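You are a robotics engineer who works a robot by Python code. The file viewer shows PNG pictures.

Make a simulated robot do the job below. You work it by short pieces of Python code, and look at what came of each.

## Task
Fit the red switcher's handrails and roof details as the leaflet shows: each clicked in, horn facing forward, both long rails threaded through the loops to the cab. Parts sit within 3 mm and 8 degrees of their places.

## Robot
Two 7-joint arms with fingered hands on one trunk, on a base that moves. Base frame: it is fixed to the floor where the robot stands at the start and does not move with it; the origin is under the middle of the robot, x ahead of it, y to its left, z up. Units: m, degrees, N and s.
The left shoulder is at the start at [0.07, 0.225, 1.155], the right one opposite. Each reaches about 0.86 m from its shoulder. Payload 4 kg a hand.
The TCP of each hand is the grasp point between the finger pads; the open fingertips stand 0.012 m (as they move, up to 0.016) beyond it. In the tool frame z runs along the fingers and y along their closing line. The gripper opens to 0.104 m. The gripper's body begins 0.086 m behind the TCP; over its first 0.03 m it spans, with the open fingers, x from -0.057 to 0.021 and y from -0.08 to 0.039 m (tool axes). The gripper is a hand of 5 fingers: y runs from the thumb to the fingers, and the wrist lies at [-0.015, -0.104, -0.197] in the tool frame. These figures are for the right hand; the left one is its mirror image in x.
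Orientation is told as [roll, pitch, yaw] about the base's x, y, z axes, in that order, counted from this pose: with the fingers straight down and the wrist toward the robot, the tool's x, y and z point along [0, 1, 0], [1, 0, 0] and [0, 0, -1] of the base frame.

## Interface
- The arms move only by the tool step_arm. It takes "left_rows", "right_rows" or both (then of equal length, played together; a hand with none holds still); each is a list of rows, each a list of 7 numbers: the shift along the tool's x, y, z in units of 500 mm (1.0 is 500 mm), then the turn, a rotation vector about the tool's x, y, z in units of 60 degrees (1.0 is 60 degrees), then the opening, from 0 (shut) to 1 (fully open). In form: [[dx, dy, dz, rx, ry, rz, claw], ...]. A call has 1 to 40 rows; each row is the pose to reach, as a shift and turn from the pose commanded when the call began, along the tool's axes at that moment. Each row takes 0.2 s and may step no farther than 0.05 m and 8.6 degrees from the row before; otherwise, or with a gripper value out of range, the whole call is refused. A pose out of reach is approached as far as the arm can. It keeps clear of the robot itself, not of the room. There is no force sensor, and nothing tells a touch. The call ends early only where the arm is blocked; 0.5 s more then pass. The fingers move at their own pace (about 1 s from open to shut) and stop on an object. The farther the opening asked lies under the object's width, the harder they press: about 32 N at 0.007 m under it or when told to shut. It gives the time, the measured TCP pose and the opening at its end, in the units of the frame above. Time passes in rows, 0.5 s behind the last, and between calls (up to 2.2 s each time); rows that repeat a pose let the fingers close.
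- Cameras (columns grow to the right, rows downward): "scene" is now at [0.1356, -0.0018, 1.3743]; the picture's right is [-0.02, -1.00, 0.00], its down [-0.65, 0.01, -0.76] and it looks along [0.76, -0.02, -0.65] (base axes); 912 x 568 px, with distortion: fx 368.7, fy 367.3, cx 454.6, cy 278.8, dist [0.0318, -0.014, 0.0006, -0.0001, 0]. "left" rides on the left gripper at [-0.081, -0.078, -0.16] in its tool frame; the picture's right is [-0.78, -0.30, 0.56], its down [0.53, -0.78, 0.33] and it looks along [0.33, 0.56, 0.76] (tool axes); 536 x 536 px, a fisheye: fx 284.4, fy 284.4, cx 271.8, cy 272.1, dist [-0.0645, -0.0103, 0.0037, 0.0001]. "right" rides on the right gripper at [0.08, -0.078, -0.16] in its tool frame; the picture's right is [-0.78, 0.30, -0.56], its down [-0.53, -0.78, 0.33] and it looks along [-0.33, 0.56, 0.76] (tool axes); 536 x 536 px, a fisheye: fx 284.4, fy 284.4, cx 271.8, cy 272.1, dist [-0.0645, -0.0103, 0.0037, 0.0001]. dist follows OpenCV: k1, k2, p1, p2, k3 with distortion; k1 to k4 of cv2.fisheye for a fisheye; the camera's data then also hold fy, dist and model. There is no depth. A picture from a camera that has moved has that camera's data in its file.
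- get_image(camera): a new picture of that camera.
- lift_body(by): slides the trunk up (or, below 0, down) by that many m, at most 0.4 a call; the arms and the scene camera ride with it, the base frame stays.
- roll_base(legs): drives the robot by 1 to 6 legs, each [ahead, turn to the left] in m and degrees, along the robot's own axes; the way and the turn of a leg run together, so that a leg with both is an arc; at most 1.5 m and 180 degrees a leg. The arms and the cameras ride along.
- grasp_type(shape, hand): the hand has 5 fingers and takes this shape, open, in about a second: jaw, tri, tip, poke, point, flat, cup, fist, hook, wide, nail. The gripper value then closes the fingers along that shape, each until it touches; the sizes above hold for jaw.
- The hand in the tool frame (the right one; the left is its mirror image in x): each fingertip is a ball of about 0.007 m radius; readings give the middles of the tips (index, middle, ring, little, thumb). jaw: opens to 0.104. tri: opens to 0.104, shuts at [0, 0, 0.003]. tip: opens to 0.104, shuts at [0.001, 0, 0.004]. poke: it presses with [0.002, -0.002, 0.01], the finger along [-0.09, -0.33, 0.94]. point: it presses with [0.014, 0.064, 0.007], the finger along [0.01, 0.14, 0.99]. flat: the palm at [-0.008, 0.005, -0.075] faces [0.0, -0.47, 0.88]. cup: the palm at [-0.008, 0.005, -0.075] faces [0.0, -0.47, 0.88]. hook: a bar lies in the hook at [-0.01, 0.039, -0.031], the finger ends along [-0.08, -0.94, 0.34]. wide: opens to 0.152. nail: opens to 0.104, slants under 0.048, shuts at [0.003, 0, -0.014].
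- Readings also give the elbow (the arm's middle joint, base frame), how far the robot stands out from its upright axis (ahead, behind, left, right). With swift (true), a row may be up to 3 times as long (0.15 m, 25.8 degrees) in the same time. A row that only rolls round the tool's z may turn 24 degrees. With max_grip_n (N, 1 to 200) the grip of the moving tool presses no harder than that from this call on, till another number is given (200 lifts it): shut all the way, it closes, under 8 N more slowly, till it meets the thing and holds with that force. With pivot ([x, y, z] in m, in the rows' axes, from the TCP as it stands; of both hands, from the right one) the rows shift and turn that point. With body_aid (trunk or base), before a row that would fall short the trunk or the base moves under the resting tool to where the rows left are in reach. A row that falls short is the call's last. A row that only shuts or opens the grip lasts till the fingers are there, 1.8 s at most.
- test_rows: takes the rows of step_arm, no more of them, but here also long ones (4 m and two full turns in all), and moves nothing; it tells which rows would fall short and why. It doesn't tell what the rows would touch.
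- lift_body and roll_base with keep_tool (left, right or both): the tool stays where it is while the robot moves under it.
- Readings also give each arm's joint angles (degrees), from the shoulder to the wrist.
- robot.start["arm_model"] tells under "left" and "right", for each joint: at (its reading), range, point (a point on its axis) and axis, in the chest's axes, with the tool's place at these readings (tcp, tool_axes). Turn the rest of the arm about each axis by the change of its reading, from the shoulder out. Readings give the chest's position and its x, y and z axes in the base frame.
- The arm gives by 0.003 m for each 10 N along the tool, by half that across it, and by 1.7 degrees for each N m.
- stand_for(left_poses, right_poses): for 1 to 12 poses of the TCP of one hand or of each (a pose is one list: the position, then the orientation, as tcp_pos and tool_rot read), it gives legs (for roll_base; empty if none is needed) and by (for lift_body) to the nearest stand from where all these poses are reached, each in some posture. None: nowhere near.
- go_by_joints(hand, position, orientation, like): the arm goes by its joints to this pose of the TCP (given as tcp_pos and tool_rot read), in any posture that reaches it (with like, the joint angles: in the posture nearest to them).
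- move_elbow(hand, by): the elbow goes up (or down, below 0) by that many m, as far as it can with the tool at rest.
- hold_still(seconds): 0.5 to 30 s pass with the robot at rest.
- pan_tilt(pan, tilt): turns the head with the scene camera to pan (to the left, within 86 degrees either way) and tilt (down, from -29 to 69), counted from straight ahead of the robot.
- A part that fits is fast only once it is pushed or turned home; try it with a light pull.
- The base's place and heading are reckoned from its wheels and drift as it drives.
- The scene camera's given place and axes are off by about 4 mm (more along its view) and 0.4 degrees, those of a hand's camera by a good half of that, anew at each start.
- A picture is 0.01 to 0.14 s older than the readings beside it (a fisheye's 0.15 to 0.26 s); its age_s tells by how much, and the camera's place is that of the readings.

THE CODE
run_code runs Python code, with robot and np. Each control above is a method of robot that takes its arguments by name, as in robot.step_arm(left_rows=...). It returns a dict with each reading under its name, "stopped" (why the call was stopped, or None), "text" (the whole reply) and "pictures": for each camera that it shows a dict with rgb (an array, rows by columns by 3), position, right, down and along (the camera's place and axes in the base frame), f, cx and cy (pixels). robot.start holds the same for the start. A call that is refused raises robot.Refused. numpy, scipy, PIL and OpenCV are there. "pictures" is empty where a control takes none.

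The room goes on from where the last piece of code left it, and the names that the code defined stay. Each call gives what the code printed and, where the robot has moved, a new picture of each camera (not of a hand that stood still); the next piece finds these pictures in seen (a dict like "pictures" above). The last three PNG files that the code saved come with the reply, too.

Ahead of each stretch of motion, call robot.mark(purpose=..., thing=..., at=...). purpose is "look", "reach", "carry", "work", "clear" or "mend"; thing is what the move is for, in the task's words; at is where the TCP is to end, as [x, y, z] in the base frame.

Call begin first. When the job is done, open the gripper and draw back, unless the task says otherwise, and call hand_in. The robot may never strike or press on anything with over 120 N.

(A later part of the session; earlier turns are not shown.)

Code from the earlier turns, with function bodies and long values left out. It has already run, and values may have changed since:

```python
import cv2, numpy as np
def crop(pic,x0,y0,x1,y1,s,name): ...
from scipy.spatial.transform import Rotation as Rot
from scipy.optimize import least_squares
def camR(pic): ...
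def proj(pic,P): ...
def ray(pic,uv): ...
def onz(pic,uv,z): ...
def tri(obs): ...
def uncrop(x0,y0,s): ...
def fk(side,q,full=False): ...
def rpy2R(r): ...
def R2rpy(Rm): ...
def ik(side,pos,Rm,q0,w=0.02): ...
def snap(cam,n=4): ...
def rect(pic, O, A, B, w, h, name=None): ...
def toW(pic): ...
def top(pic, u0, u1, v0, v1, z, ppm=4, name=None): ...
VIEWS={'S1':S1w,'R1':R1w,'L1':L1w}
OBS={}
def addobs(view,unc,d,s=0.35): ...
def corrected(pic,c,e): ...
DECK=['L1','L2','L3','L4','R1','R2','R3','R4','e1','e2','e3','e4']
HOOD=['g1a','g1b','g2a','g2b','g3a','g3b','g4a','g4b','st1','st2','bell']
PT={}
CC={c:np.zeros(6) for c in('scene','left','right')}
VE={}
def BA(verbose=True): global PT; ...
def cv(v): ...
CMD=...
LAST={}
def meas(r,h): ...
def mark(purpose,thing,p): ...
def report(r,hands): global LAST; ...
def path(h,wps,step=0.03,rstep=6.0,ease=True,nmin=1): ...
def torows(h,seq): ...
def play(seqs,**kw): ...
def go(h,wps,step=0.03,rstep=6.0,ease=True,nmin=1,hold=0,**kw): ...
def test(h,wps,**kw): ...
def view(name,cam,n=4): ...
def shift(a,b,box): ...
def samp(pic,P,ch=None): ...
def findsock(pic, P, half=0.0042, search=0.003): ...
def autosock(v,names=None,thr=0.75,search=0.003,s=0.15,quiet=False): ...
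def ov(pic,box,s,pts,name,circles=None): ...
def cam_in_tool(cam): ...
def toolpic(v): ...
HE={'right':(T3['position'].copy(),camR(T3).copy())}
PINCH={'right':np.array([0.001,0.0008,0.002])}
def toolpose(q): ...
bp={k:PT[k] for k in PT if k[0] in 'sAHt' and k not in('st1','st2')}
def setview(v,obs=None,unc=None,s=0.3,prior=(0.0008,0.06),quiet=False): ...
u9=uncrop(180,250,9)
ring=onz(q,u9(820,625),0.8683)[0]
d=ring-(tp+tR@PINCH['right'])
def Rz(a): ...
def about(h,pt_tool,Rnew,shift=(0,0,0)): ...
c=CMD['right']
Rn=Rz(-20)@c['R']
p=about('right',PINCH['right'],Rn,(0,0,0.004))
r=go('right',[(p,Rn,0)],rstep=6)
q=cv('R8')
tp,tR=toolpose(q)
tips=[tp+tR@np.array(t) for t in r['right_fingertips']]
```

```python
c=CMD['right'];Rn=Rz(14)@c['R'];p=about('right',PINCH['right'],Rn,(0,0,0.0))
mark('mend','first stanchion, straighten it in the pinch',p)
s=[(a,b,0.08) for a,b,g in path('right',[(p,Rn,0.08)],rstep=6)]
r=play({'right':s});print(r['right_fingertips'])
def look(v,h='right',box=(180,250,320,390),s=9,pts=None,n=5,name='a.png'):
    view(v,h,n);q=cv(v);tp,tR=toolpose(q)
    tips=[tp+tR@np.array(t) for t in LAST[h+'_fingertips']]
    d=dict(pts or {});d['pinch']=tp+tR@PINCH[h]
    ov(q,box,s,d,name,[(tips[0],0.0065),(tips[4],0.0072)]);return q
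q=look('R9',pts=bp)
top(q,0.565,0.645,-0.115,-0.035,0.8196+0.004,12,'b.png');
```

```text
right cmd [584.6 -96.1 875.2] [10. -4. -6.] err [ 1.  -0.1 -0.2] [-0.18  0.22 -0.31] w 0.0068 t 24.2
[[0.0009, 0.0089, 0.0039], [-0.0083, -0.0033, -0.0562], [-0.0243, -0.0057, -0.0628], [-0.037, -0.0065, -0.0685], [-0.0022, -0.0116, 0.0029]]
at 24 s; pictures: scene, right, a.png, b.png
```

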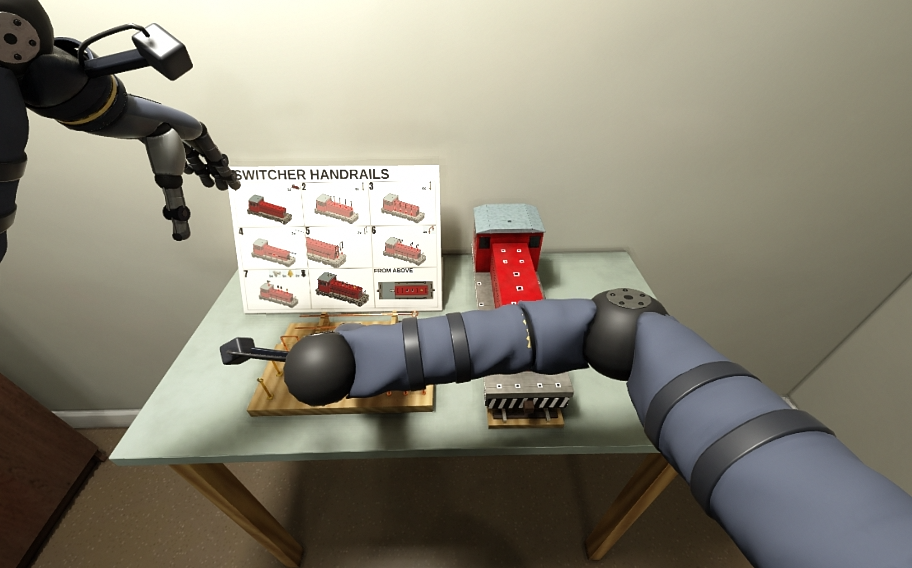

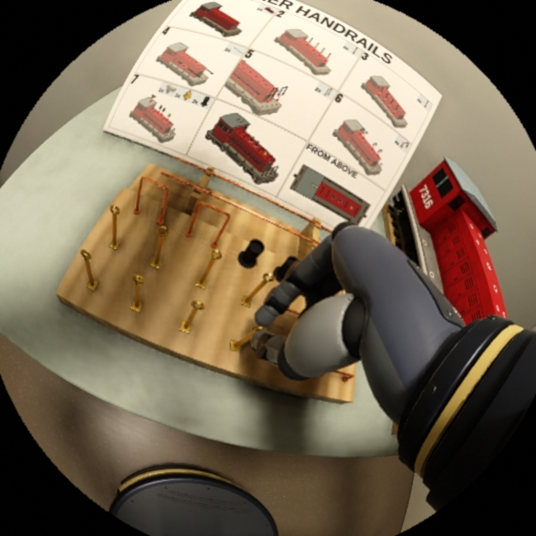

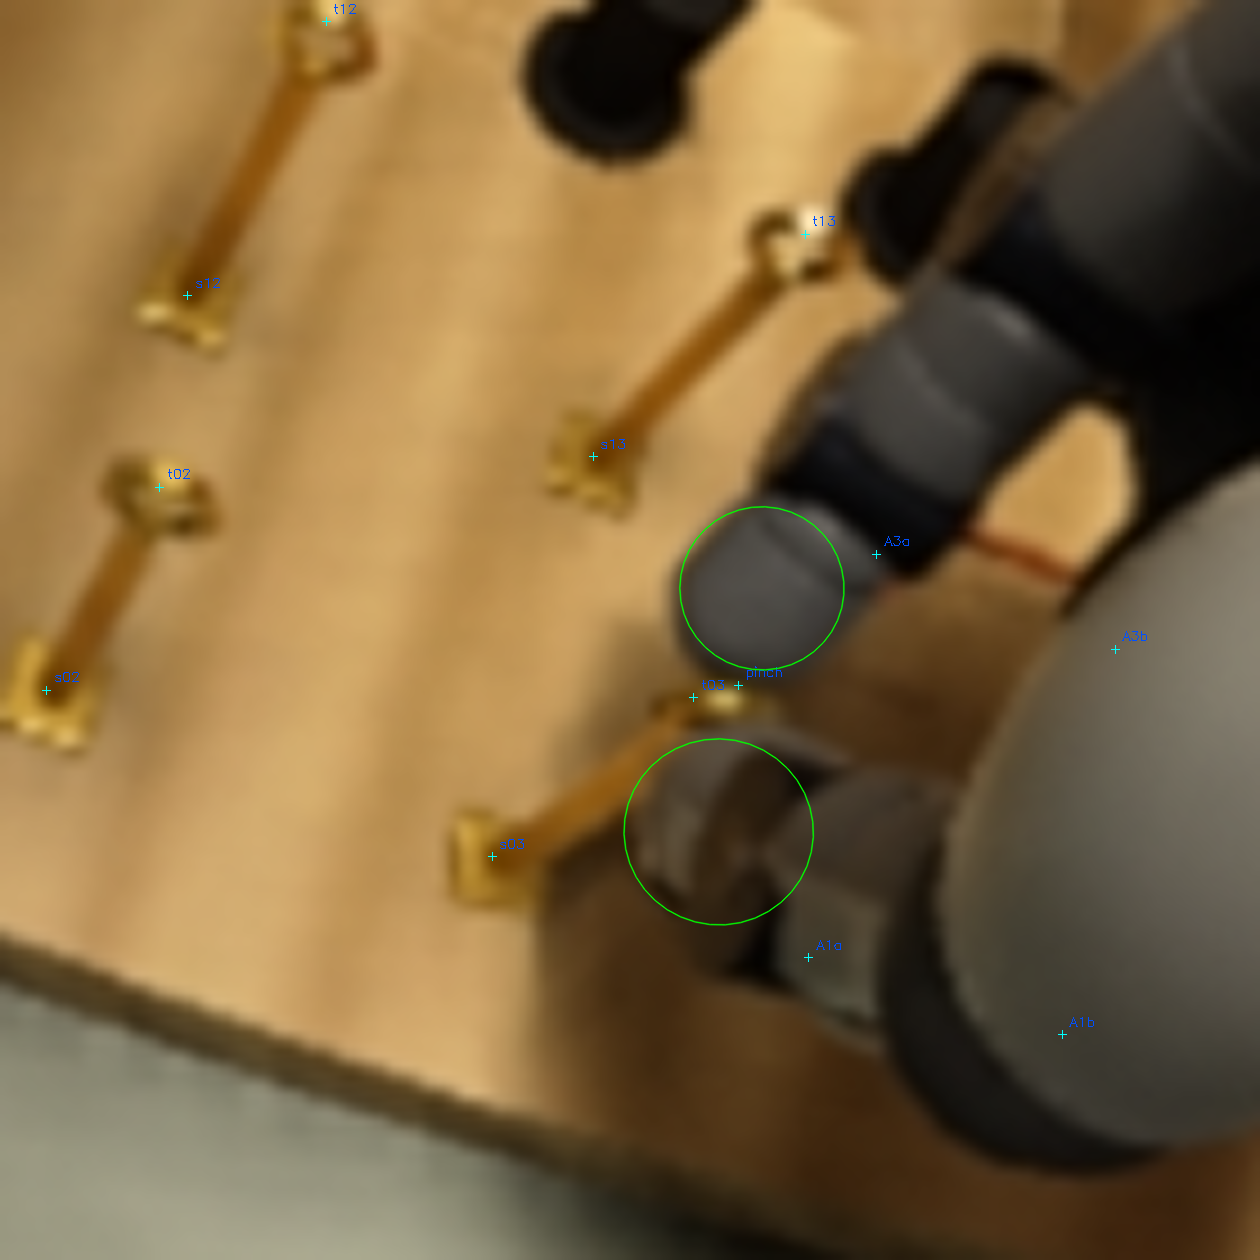

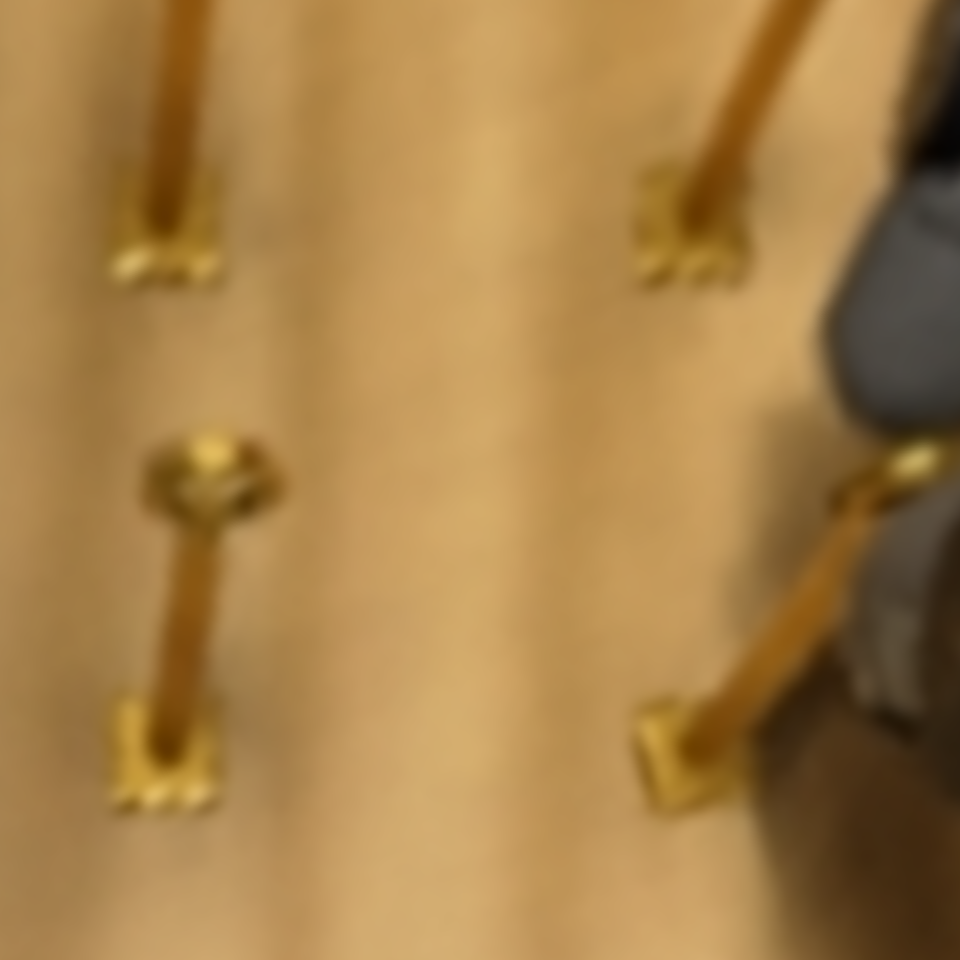

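```python
setview('R9',dict(s02=(48,696),t02=(161,497),s12=(188,303),t13=(800,243),s13=(595,463),t12=(324,38)),u9)
q=cv('R9');tp,tR=toolpose(q);ring=onz(q,u9(717,713),0.8683)[0];print(tp,ring)
c=CMD['right'];d=ring-(tp+tR@np.array([0.0,-0.0005,0.003]));print(d)
p=c['p']+d;mark('mend','first stanchion, by its loop',p)
r=play({'right':[(p,c['R'],0.08),(p,c['R'],0.08),(p,c['R'],0.0),(p,c['R'],0.0)]},max_grip_n=4);print(r['right_fingertips'])
q=look('R10',pts=bp)
top(q,0.565,0.645,-0.115,-0.035,0.8196,12,'b.png');
```

```text
R9 n 6 rms 0.21 [0.02 0.01 0.02] [0.2 0.1 1. ]
[ 0.5851 -0.0964  0.8748] [ 0.5843 -0.0956  0.8683]
[-0.0006  0.0003 -0.0035]
right cmd [584.  -95.9 871.7] [10. -4. -6.] err [-0.2 -0.3  0.2] [-0.08  0.21 -0.31] w 0.0002 t 25.9
[[0.0024, 0.0074, 0.0047], [-0.0089, -0.004, -0.0527], [-0.0243, -0.0057, -0.0594], [-0.0373, -0.0072, -0.066], [0.0, -0.0063, 0.0035]]
at 26 s; pictures: scene, right, a.png, b.png
```

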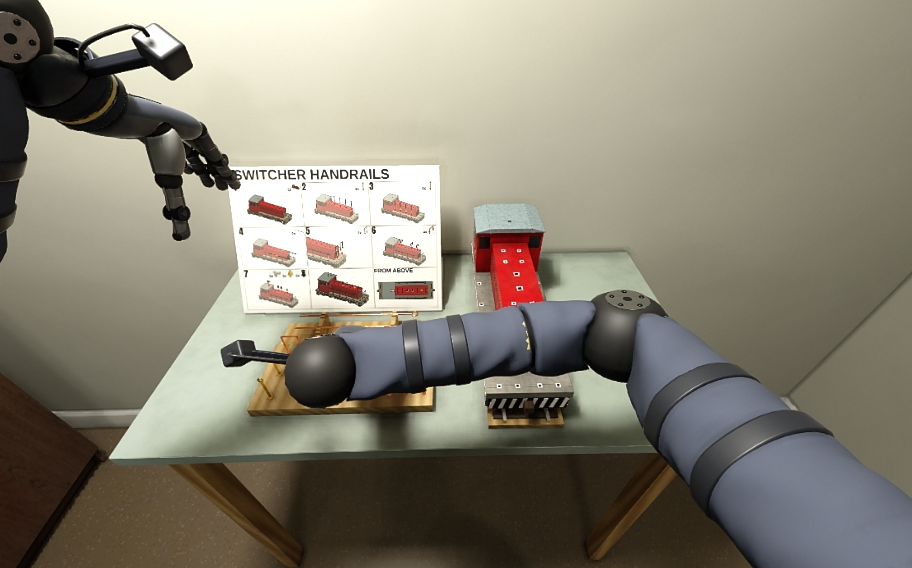

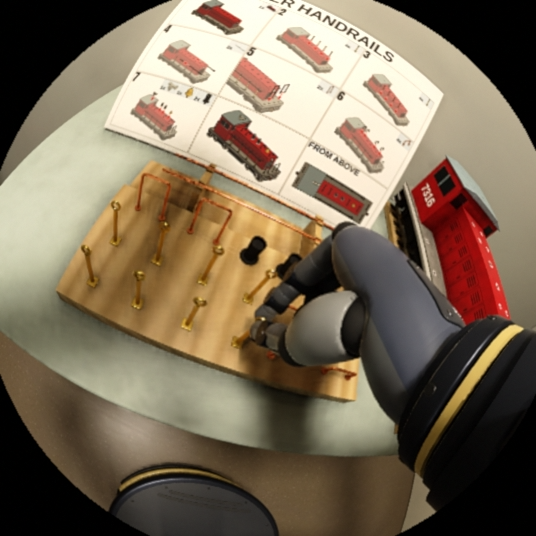

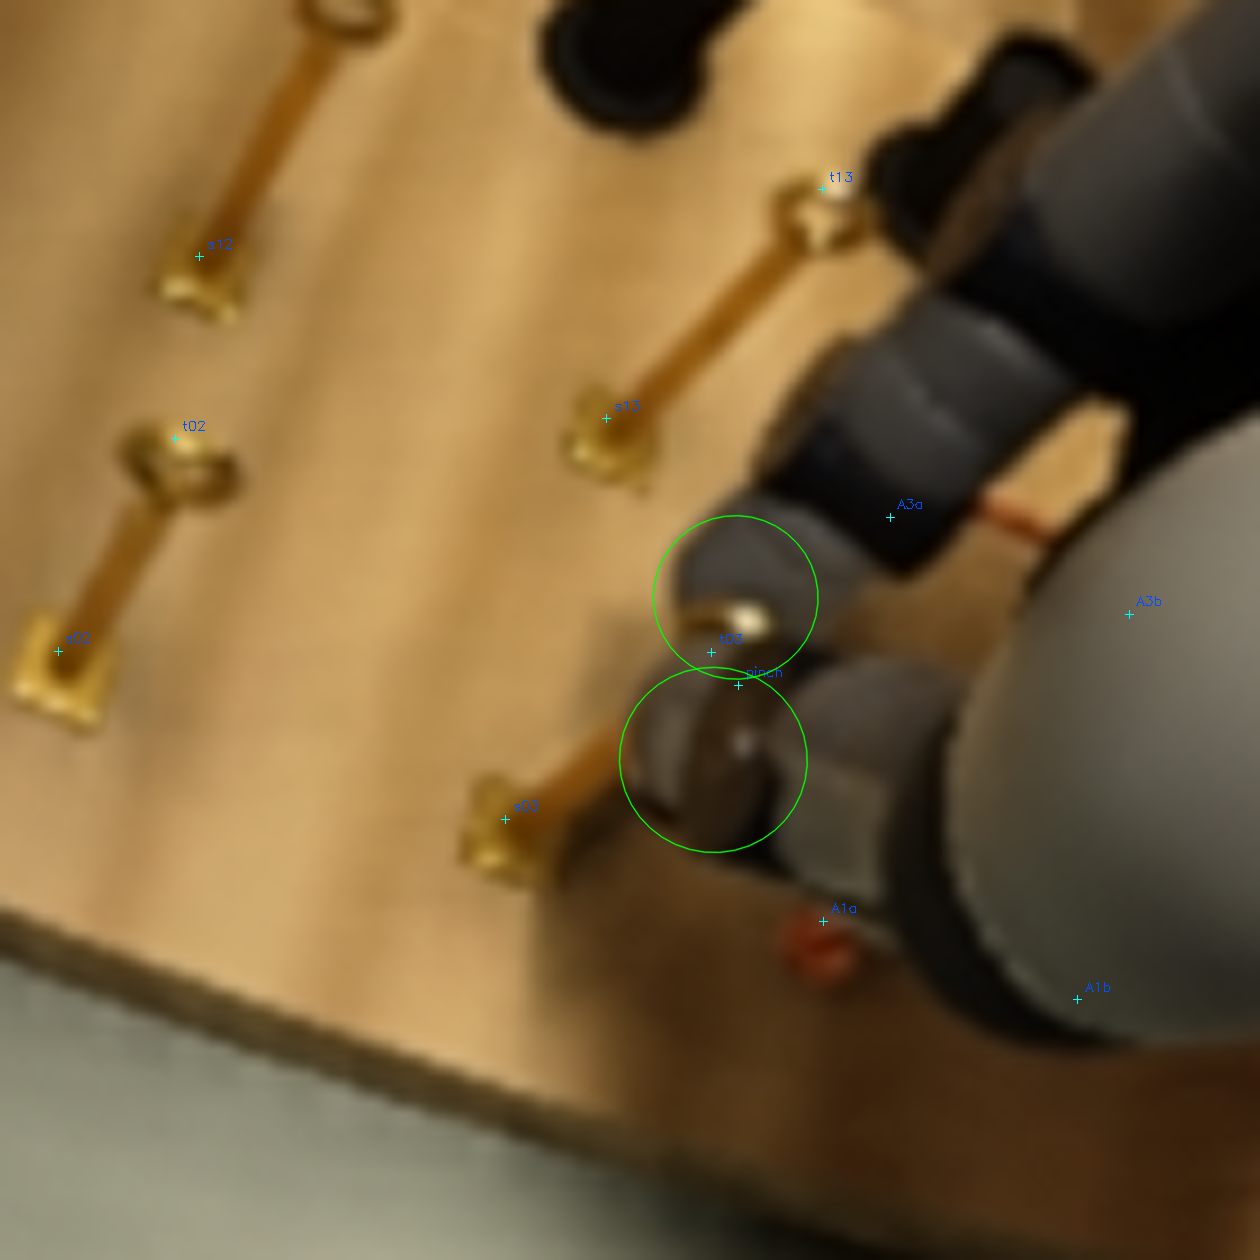

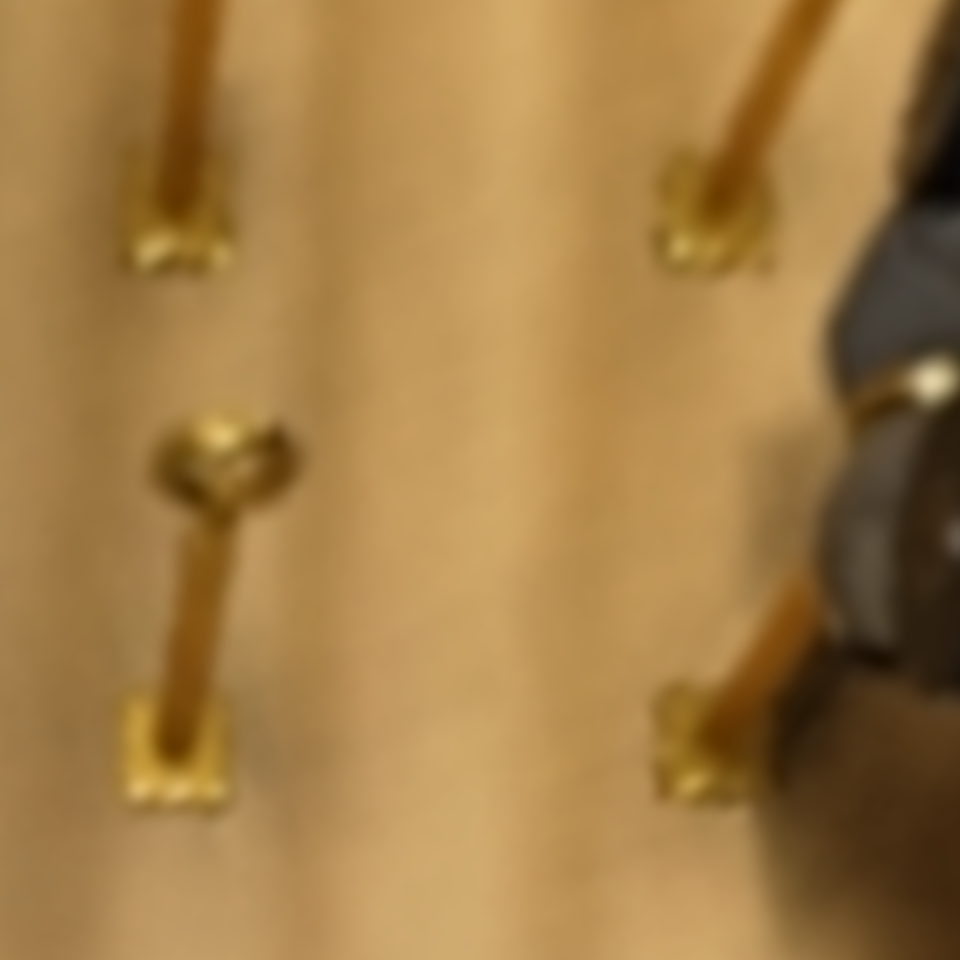

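```python
setview('R10',dict(s02=(66,670),t02=(181,465),s12=(205,272),t13=(820,215),s13=(612,437)),u9)
c=CMD['right'];p=c['p']+[-0.001,0,0.025];mark('carry','first stanchion',p)
r=go('right',[(p,None,0)],step=0.007);print(r['right_fingertips'])
q=look('R11',pts=bp,box=(190,280,290,380),s=12)
L11=view('L11','left',4);crop(L11,420,300,490,380,14,'b.png')
```

```text
R10 n 5 rms 0.18 [0.03 0.   0.01] [0.9 1.  1.6]
right cmd [583.  -95.9 896.7] [10. -4. -6.] err [-1.   0.5 -0.5] [-0.08  0.21 -0.31] w 0.0002 t 27.2
[[0.0024, 0.0074, 0.0047], [-0.0089, -0.004, -0.0527], [-0.0243, -0.0057, -0.0594], [-0.0373, -0.0072, -0.066], [0.0, -0.0063, 0.0035]]
at 27 s; pictures: scene, right, a.png, b.png
```

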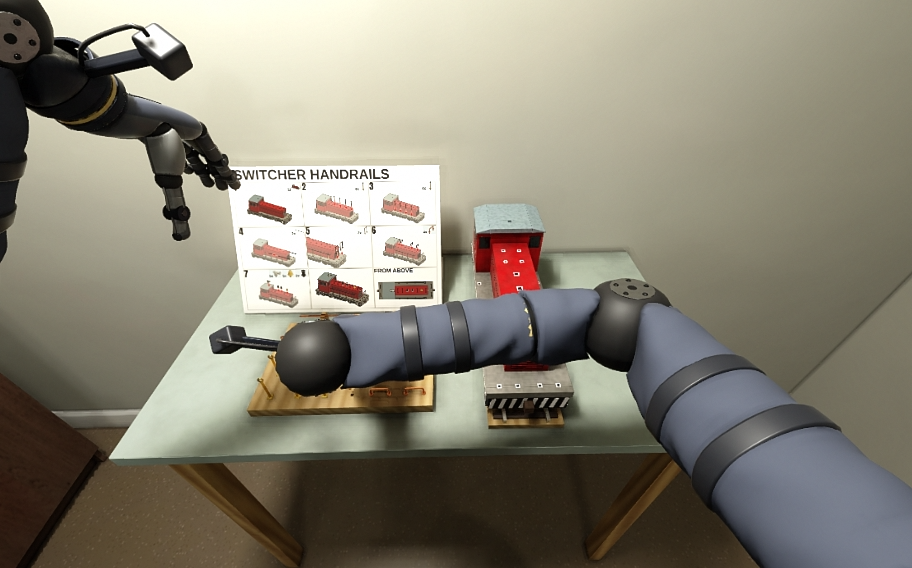

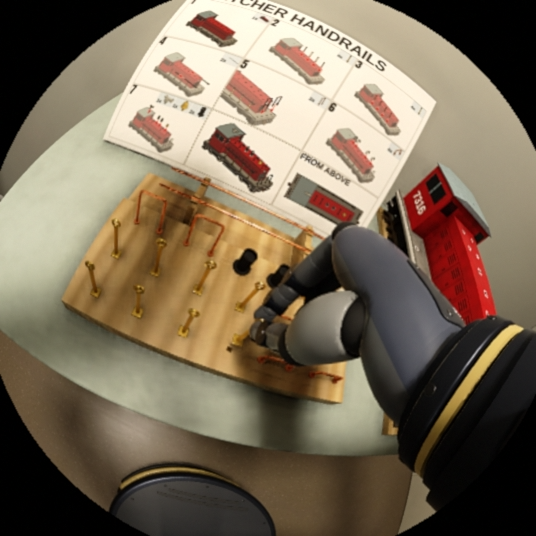

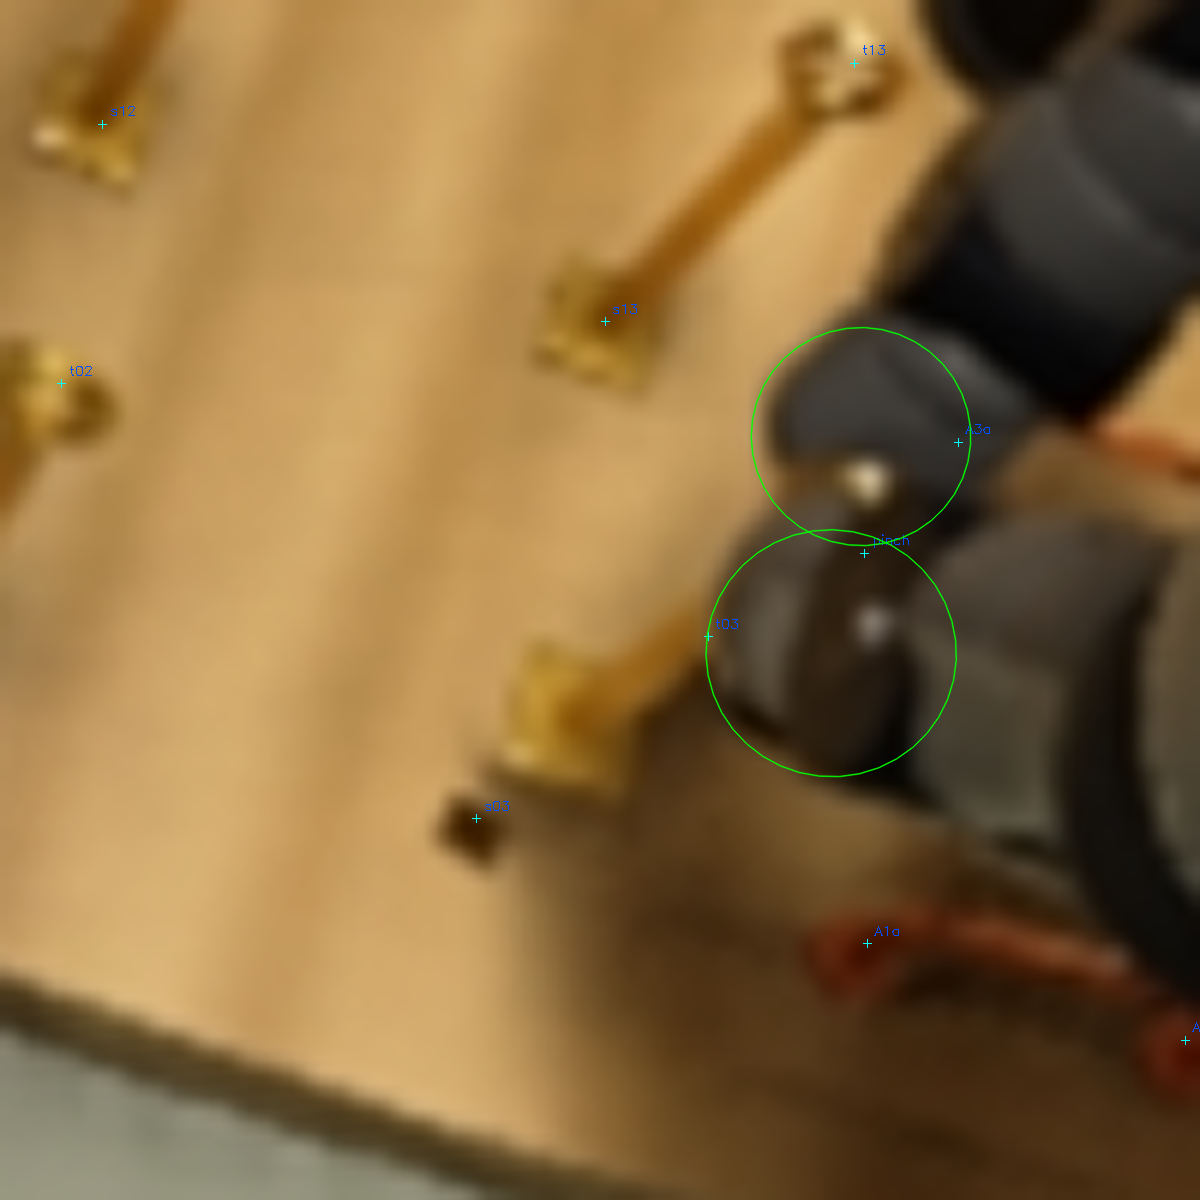

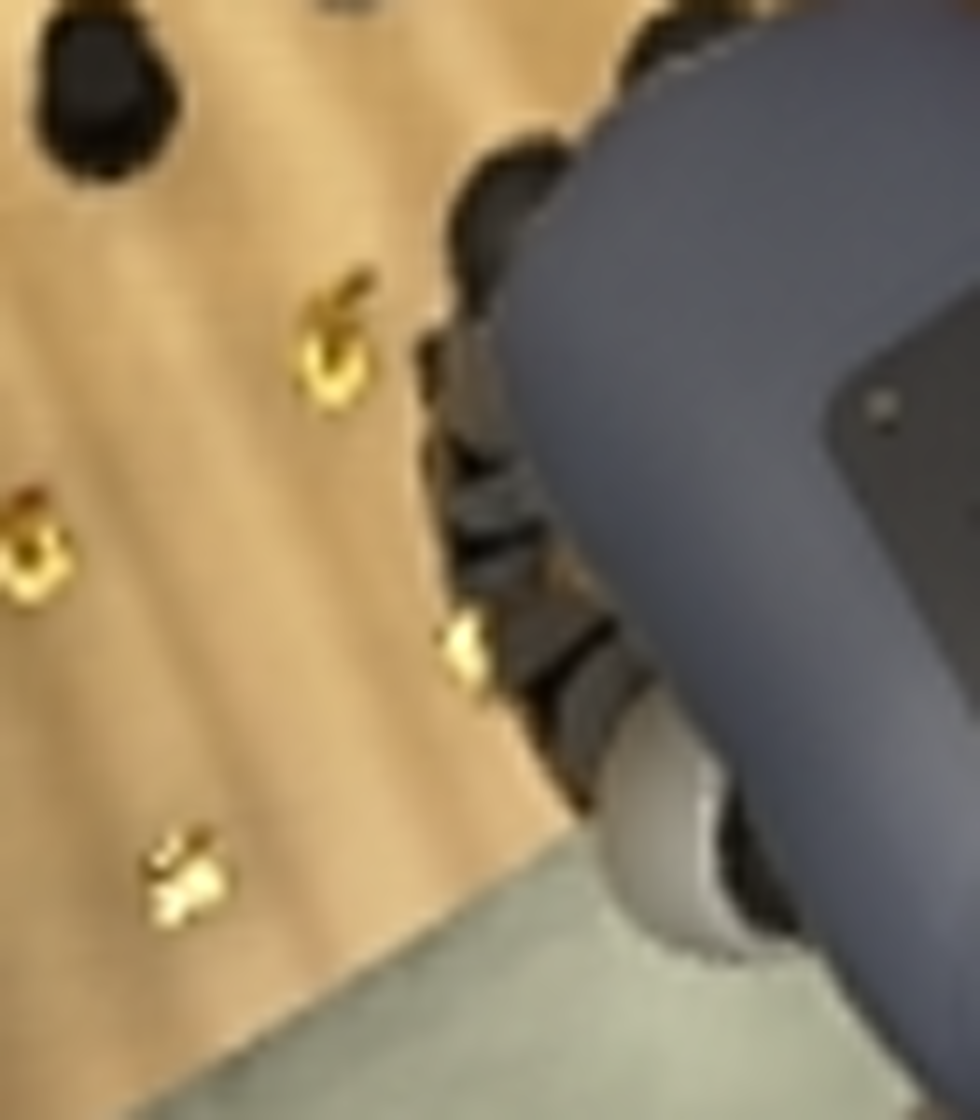

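```python
PINCH['right']=np.array([0.0012,0.001,0.004])
c=CMD['right'];Rg=c['R']
hov=np.array([0.6135,-0.4374,0.8781+0.050+0.016])-Rg@PINCH['right']
mark('carry','first stanchion to the front socket of the far walkway',hov)
wps=[((0.587,-0.16,0.965),None,0),((0.597,-0.29,1.03),None,0),((0.607,-0.40,1.035),None,0),((hov[0],hov[1],1.01),None,0),(hov,None,0)]
test('right',wps)
r=go('right',wps,step=0.03);print(r['right_fingertips'])
sp={k:PT[k] for k in DECK+HOOD}
q=look('R12',pts=sp,box=(190,280,290,380),s=12)
autosock('R12');view('S12','scene',3);crop(VIEWS['S12'],490,290,600,420,9,'b.png')
```

```text
every row is in reach
right fingertips at the last pose, as now bent (base frame): [[0.694, -0.304, 0.944], [0.681, -0.326, 0.998], [0.681, -0.344, 1.002], [0.681, -0.357, 1.006], [0.681, -0.308, 0.945]]
right cmd [ 612.1 -439.1  947.8] [10. -4. -6.] err [ 0.9 -1.  -0.1] [-0.08  0.21 -0.31] w 0.0002 t 31.6
[[0.002, 0.0061, 0.0042], [-0.0091, -0.0035, -0.0535], [-0.0243, -0.0057, -0.0594], [-0.0373, -0.0072, -0.066], [0.0014, -0.0057, 0.0031]]
R12 [L1:0.56] [L2:0.48] [L3:0.40] [L4:0.45] [R1:0.63] [R2:0.48] [R3:0.41] [R4:0.28] e1:0.87(-1.1,-0.7) e2:0.91(-1.0,-0.4) e3:0.91(-0.9,0.0) e4:0.90(-0.9,0.4) g1a:0.84(-4.9,-0.2) g1b:0.83(-4.7,0.3) g2a:0.88(-4.3,-0.0) g2b:0.88(-4.2,0.5) g3a:0.95(-2.7,-0.3) g3b:0.95(-2.8,0.2) g4a:0.97(-1.9,-0.5) g4b:0.96(-1.9,0.1) st1:0.93(-3.9,0.2) st2:0.95(-3.4,-0.0) bell:0.98(-2.2,-0.1)
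at 32 s; pictures: scene, right, a.png, b.png
```

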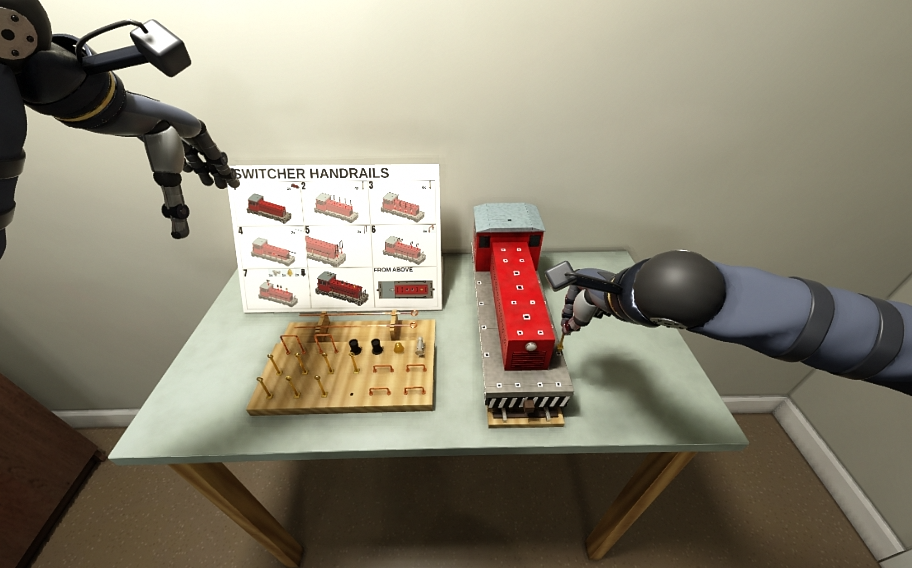

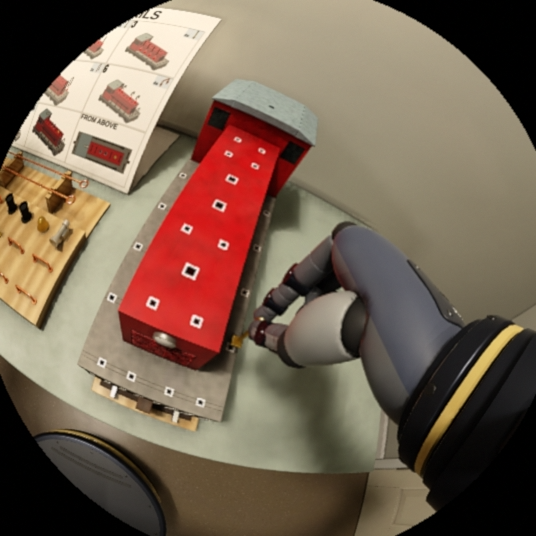

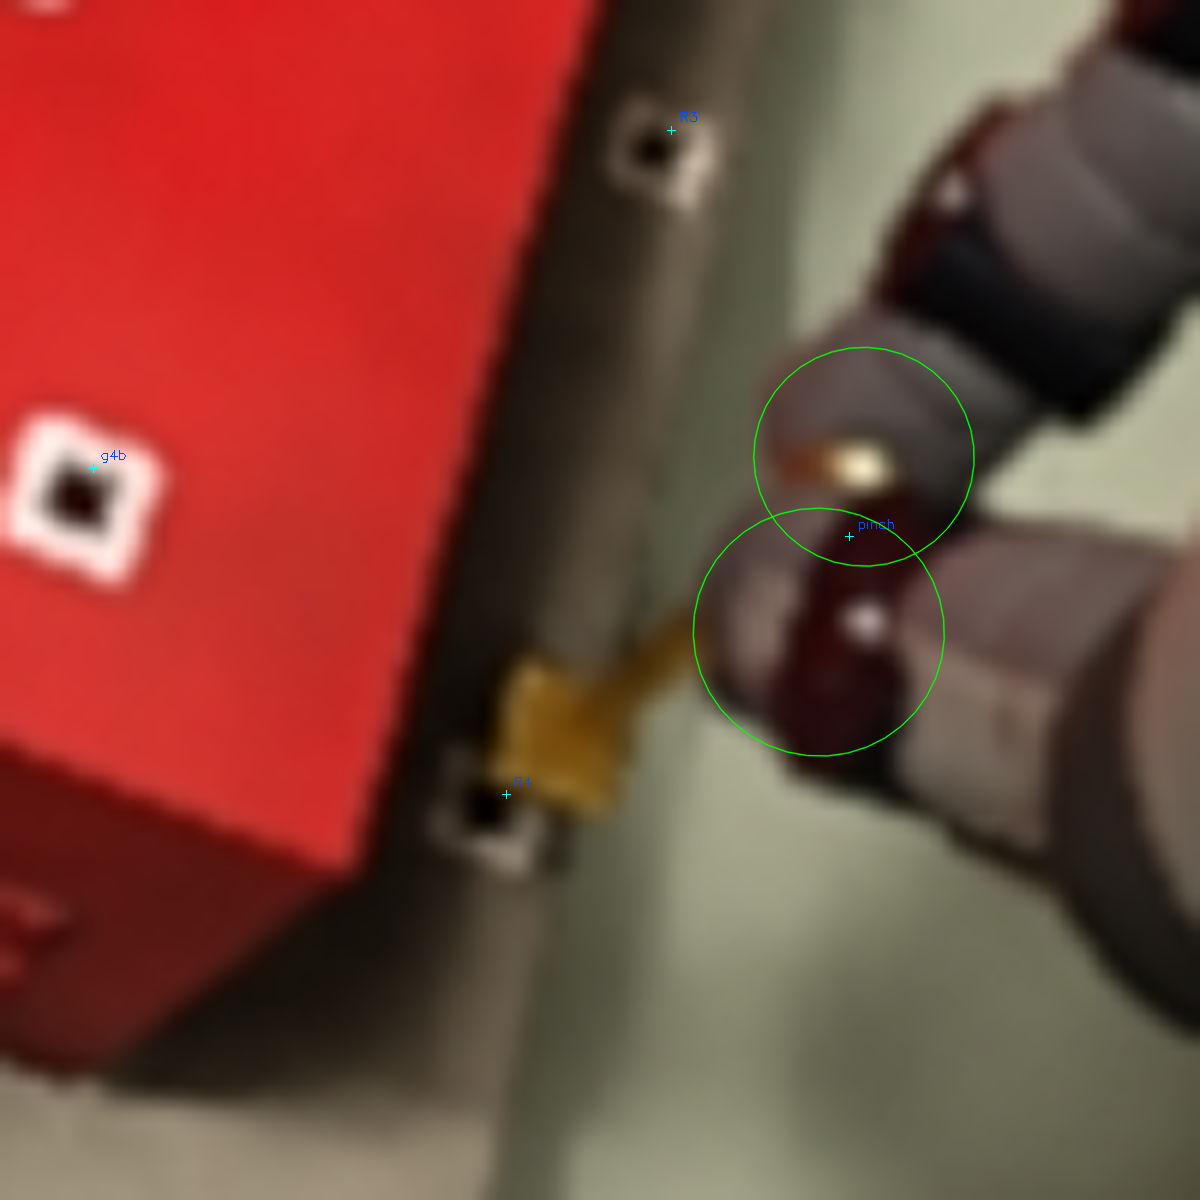

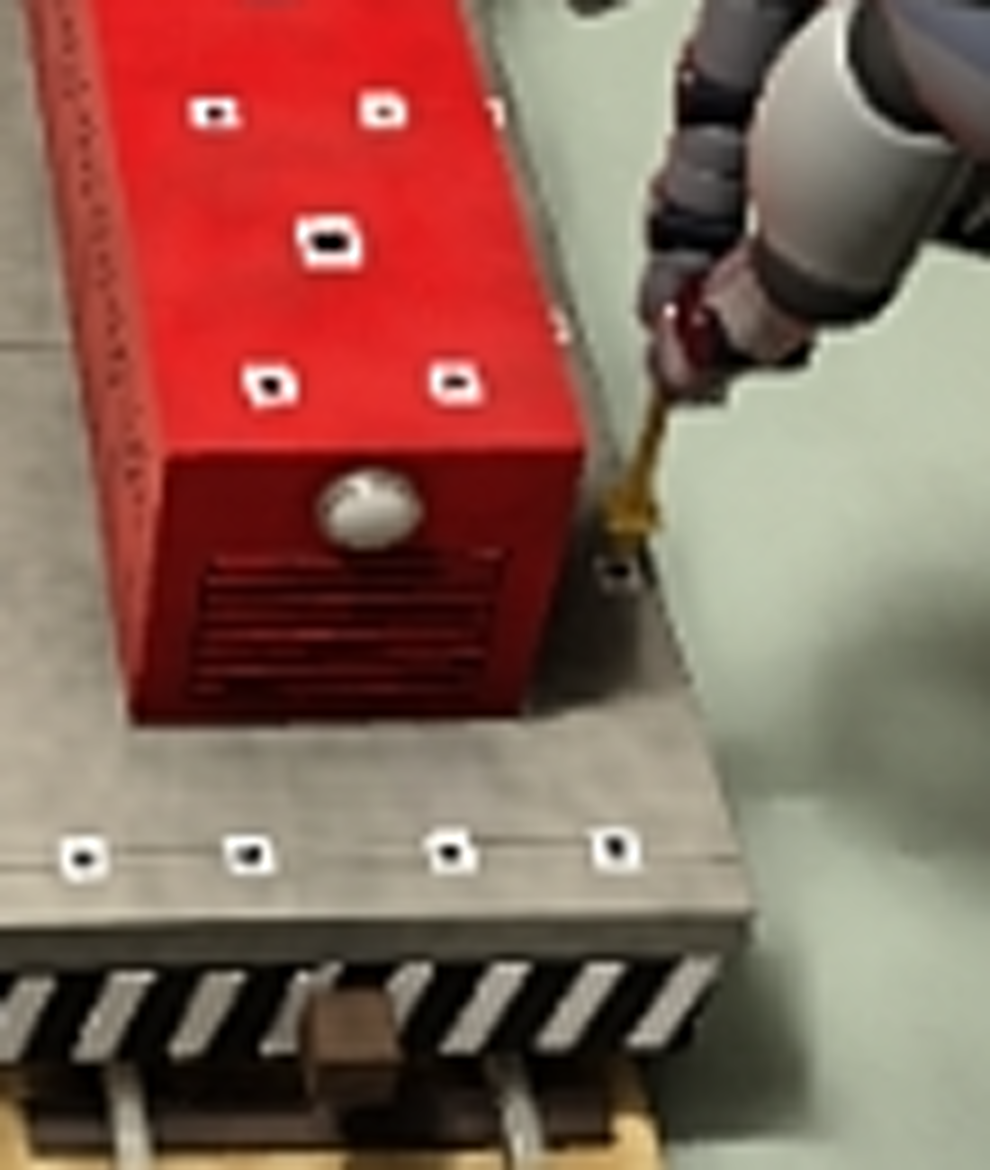

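```python
u12=uncrop(190,280,12)
addobs('R12',u12,dict(R3=(655,148),R4=(484,808)),0.2)
autosock('S12',thr=0.8,quiet=True)
addobs('S12',uncrop(490,290,9),dict(R4=(620,572)),0.25)
BA()
for k in DECK+HOOD+['horn','cabLb','hFL']: print(k,((PT[k]-[0.6137,-0.3783,0.878])*1000).round(1),end='; ')
q=cv('R12');tp,tR=toolpose(q);print('\ntool',tp,R2rpy(tR))
P,e=tri([(q,u12(566,738)),(cv('S12'),uncrop(490,290,9)(633,512))]);print('collar',P,e,'pinch',tp+tR@PINCH['right'])
print('pin tip from scene',onz(cv('S12'),uncrop(490,290,9)(624,548),P[2]-0.008))
top(q,P[0]-0.02,P[0]+0.02,P[1]-0.02,P[1]+0.02,P[2],25,'a.png');
```

```text
scene [ 0.13 -0.34  0.29] [1.9 3.2 3.2]
left [ 0.02 -0.08  0.01] [-1.3  0.3  1.5]
right [-0.05  0.32  0.07] [ 0.5 -0.2 -0.7]
L1 rms 0.22 dpose [-0.03 -0.   -0.02] [-0.4  0.7  0.2] []
L2 rms 0.05 dpose [ 0. -0. -0.] [ 0.1 -0.   0.1] []
L3 rms 0.23 dpose [ 0.03 -0.    0.03] [ 0.4 -0.2 -0.2] [('H2bt', array([-0.6, -0.9]))]
R1 rms 0.21 dpose [ 0.04 -0.02 -0.02] [ 0.2  0.4 -1.3] [('hBL', array([0.1, 0.9]))]
R10 rms 0.11 dpose [ 0.01 -0.   -0.  ] [0.9 0.7 0.7] []
R12 rms 0.06 dpose [-0.03  0.03  0.02] [ 0.4 -0.   1.8] []
R2 rms 0.21 dpose [-0.01  0.04 -0.  ] [-0.1 -1.9  0.4] []
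R3 rms 0.23 dpose [-0.01 -0.    0.03] [ 0.1 -0.5 -1.9] []
R4 rms 0.2 dpose [-0.01 -0.01 -0.04] [-0.9  0.4  0.7] []
R6 rms 0.13 dpose [-0.   -0.01  0.01] [-1.   0.2 -0.6] []
R9 rms 0.12 dpose [0.01 0.01 0.  ] [ 0.2 -0.1  0.2] []
S1 rms 0.2 dpose [ 0. -0.  0.] [ 0.  -0.1 -0.2] []
S12 rms 0.09 dpose [ 0. -0. -0.] [ 0.  -0.2 -0.1] []
S2 rms 0.06 dpose [-0.    0.    0.01] [ 0.1  0.  -0.1] []
S3 rms 0.07 dpose [ 0. -0. -0.] [-0.2  0.   0.1] []
L1 [180.3  58.8  -0.8]; L2 [120.3  59.   -0.8]; L3 [60.1 58.9 -0.7]; L4 [ 0.3 59.1 -0.7]; R1 [180.2 -60.4  -0.8]; R2 [119.9 -59.   -0.8]; R3 [ 60.1 -58.6  -0.8]; R4 [ -0.3 -58.7  -0.8]; e1 [-58.1  45.1  -0.7]; e2 [-58.1  17.1  -0.7]; e3 [-58.3 -16.9  -0.7]; e4 [-58.4 -44.9  -0.7]; g1a [190.3  14.5  73.1]; g1b [190.  -15.4  73.1]; g2a [156.1  14.6  73.1]; g2b [156.1 -15.5  73.1]; g3a [45.9 14.8 73.1]; g3b [ 45.8 -15.3  73.1]; g4a [-18.2  14.9  73.1]; g4b [-18.2 -15.2  73.1]; st1 [120.2  -0.3  73.1]; st2 [82.1 -0.2 73.1]; bell [13.9 -0.1 73.1]; horn [238.3  -0.3 109. ]; cabLb [216.4  62.6   0.5]; hFL [-33.   33.9  73.8]; 
tool [ 0.6114 -0.439   0.9484] [10.1666 -4.0266 -6.2502]
collar [ 0.6156 -0.4379  0.8916] [array([0.1, 0. ]), array([-0., -0.])] pinch [ 0.6129 -0.4373  0.9447]
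pin tip from scene [[ 0.6138 -0.4374  0.8836]]
at 32 s; pictures: a.png
```

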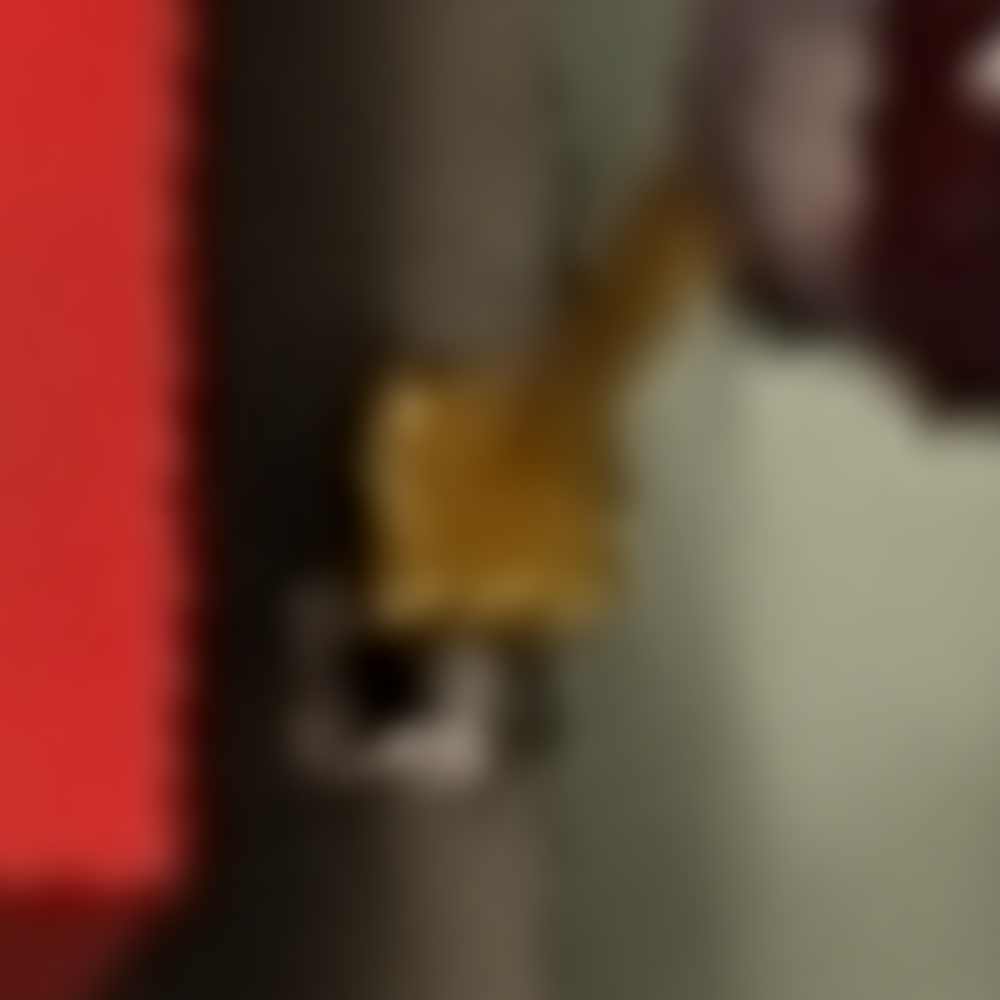

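```python
LOC={**{f'L{i}':(0.06*(4-i),0.059,0) for i in range(1,5)},**{f'R{i}':(0.06*(4-i),-0.059,0) for i in range(1,5)},
 'e1':(-.058,.045,0),'e2':(-.058,.017,0),'e3':(-.058,-.017,0),'e4':(-.058,-.045,0),
 'g1a':(.19,.015,.074),'g1b':(.19,-.015,.074),'g2a':(.156,.015,.074),'g2b':(.156,-.015,.074),'g3a':(.046,.015,.074),'g3b':(.046,-.015,.074),'g4a':(-.018,.015,.074),'g4b':(-.018,-.015,.074),
 'st1':(.12,0,.074),'st2':(.082,0,.074),'bell':(.014,0,.074),'horn':(.238,0,.110)}
ks=[k for k in LOC if k not in('R1','R2','horn')]
def lf(x): return np.array([Rz(x[3])@np.array(LOC[k])+x[:3]-PT[k] for k in ks]).ravel()
xl=least_squares(lf,[.6137,-.378,.877,0]).x;print(xl,np.abs(lf(xl)).max())
for k in LOC: PT[k]=Rz(xl[3])@np.array(LOC[k])+xl[:3]
for v in VIEWS:
    if any(w==v for w,k in OBS): setview(v,quiet=True,prior=(0.001,0.06))
def updHE(cam,vs=None):
    Ts=[toolpic(v) for v in (vs or VIEWS) if VIEWS[v]['cam']==cam and 'cmd' in VIEWS[v] and v in VE]
    print(np.array([t['position'] for t in Ts])*1000)
    HE[cam]=(np.mean([t['position'] for t in Ts],0),Rot.from_matrix(np.array([camR(t) for t in Ts])).mean().as_matrix())
updHE('right');print(HE['right'][0])
q=cv('R10');tp,tR=toolpose(q);C10=onz(q,u9(515,832),0.8192)[0];print('R10 collar',C10,'in tool',tR.T@(C10-tp),'ring',tR.T@(PT['t03']-tp),PT['s03'])
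def collar_from(q,uv,ringc,L=0.0491):
    tp,tR=toolpose(q);O=tp+tR@ringc;d=ray(q,uv)[0];w=q['position']-O;b=w@d;t=-b+np.sqrt(b*b-(w@w-L*L));C=q['position']+t*d
    return C,O,(C-O)/L
for zc in (0.003,0.004,0.005):
    C,O,ax=collar_from(cv('R12'),u12(566,738),np.array([0.0015,0.001,zc]));print(zc,C,O,np.degrees(ax[:2]),'tip-socket',(C+ax*0.009-PT['R4'])*1000)
```

```text
[ 0.6137 -0.3783  0.8772 -0.122 ] 0.0005481305763406219
[[  79.7684  -77.3068 -160.5679]
 [  81.7783  -76.8321 -160.3049]
 [  81.392   -76.8437 -162.0443]
 [  81.2626  -77.1526 -160.9157]
 [  81.4175  -76.8365 -160.2232]
 [  82.1854  -77.8601 -161.5765]
 [  82.1136  -77.3557 -161.8774]]
[ 0.0814 -0.0772 -0.1611]
R10 collar [ 0.5846 -0.0934  0.8192] in tool [-0.0069 -0.0024  0.0527] ring [0.0015 0.0002 0.0047] [ 0.5844 -0.0933  0.8189]
0.003 [ 0.6136 -0.4364  0.8971] [ 0.6132 -0.4372  0.9462] [0.5193 0.998 ] tip-socket [ 0.1316  1.0978 10.9138]
0.004 [ 0.614  -0.4366  0.8961] [ 0.6133 -0.437   0.9452] [0.8635 0.4968] tip-socket [0.5679 0.7532 9.9287]
0.005 [ 0.6144 -0.4369  0.8951] [ 0.6133 -0.4369  0.9442] [ 1.2053 -0.0027] tip-socket [1.0018 0.4103 8.9502]
at 32 s; pictures: none, as the robot has not moved
```

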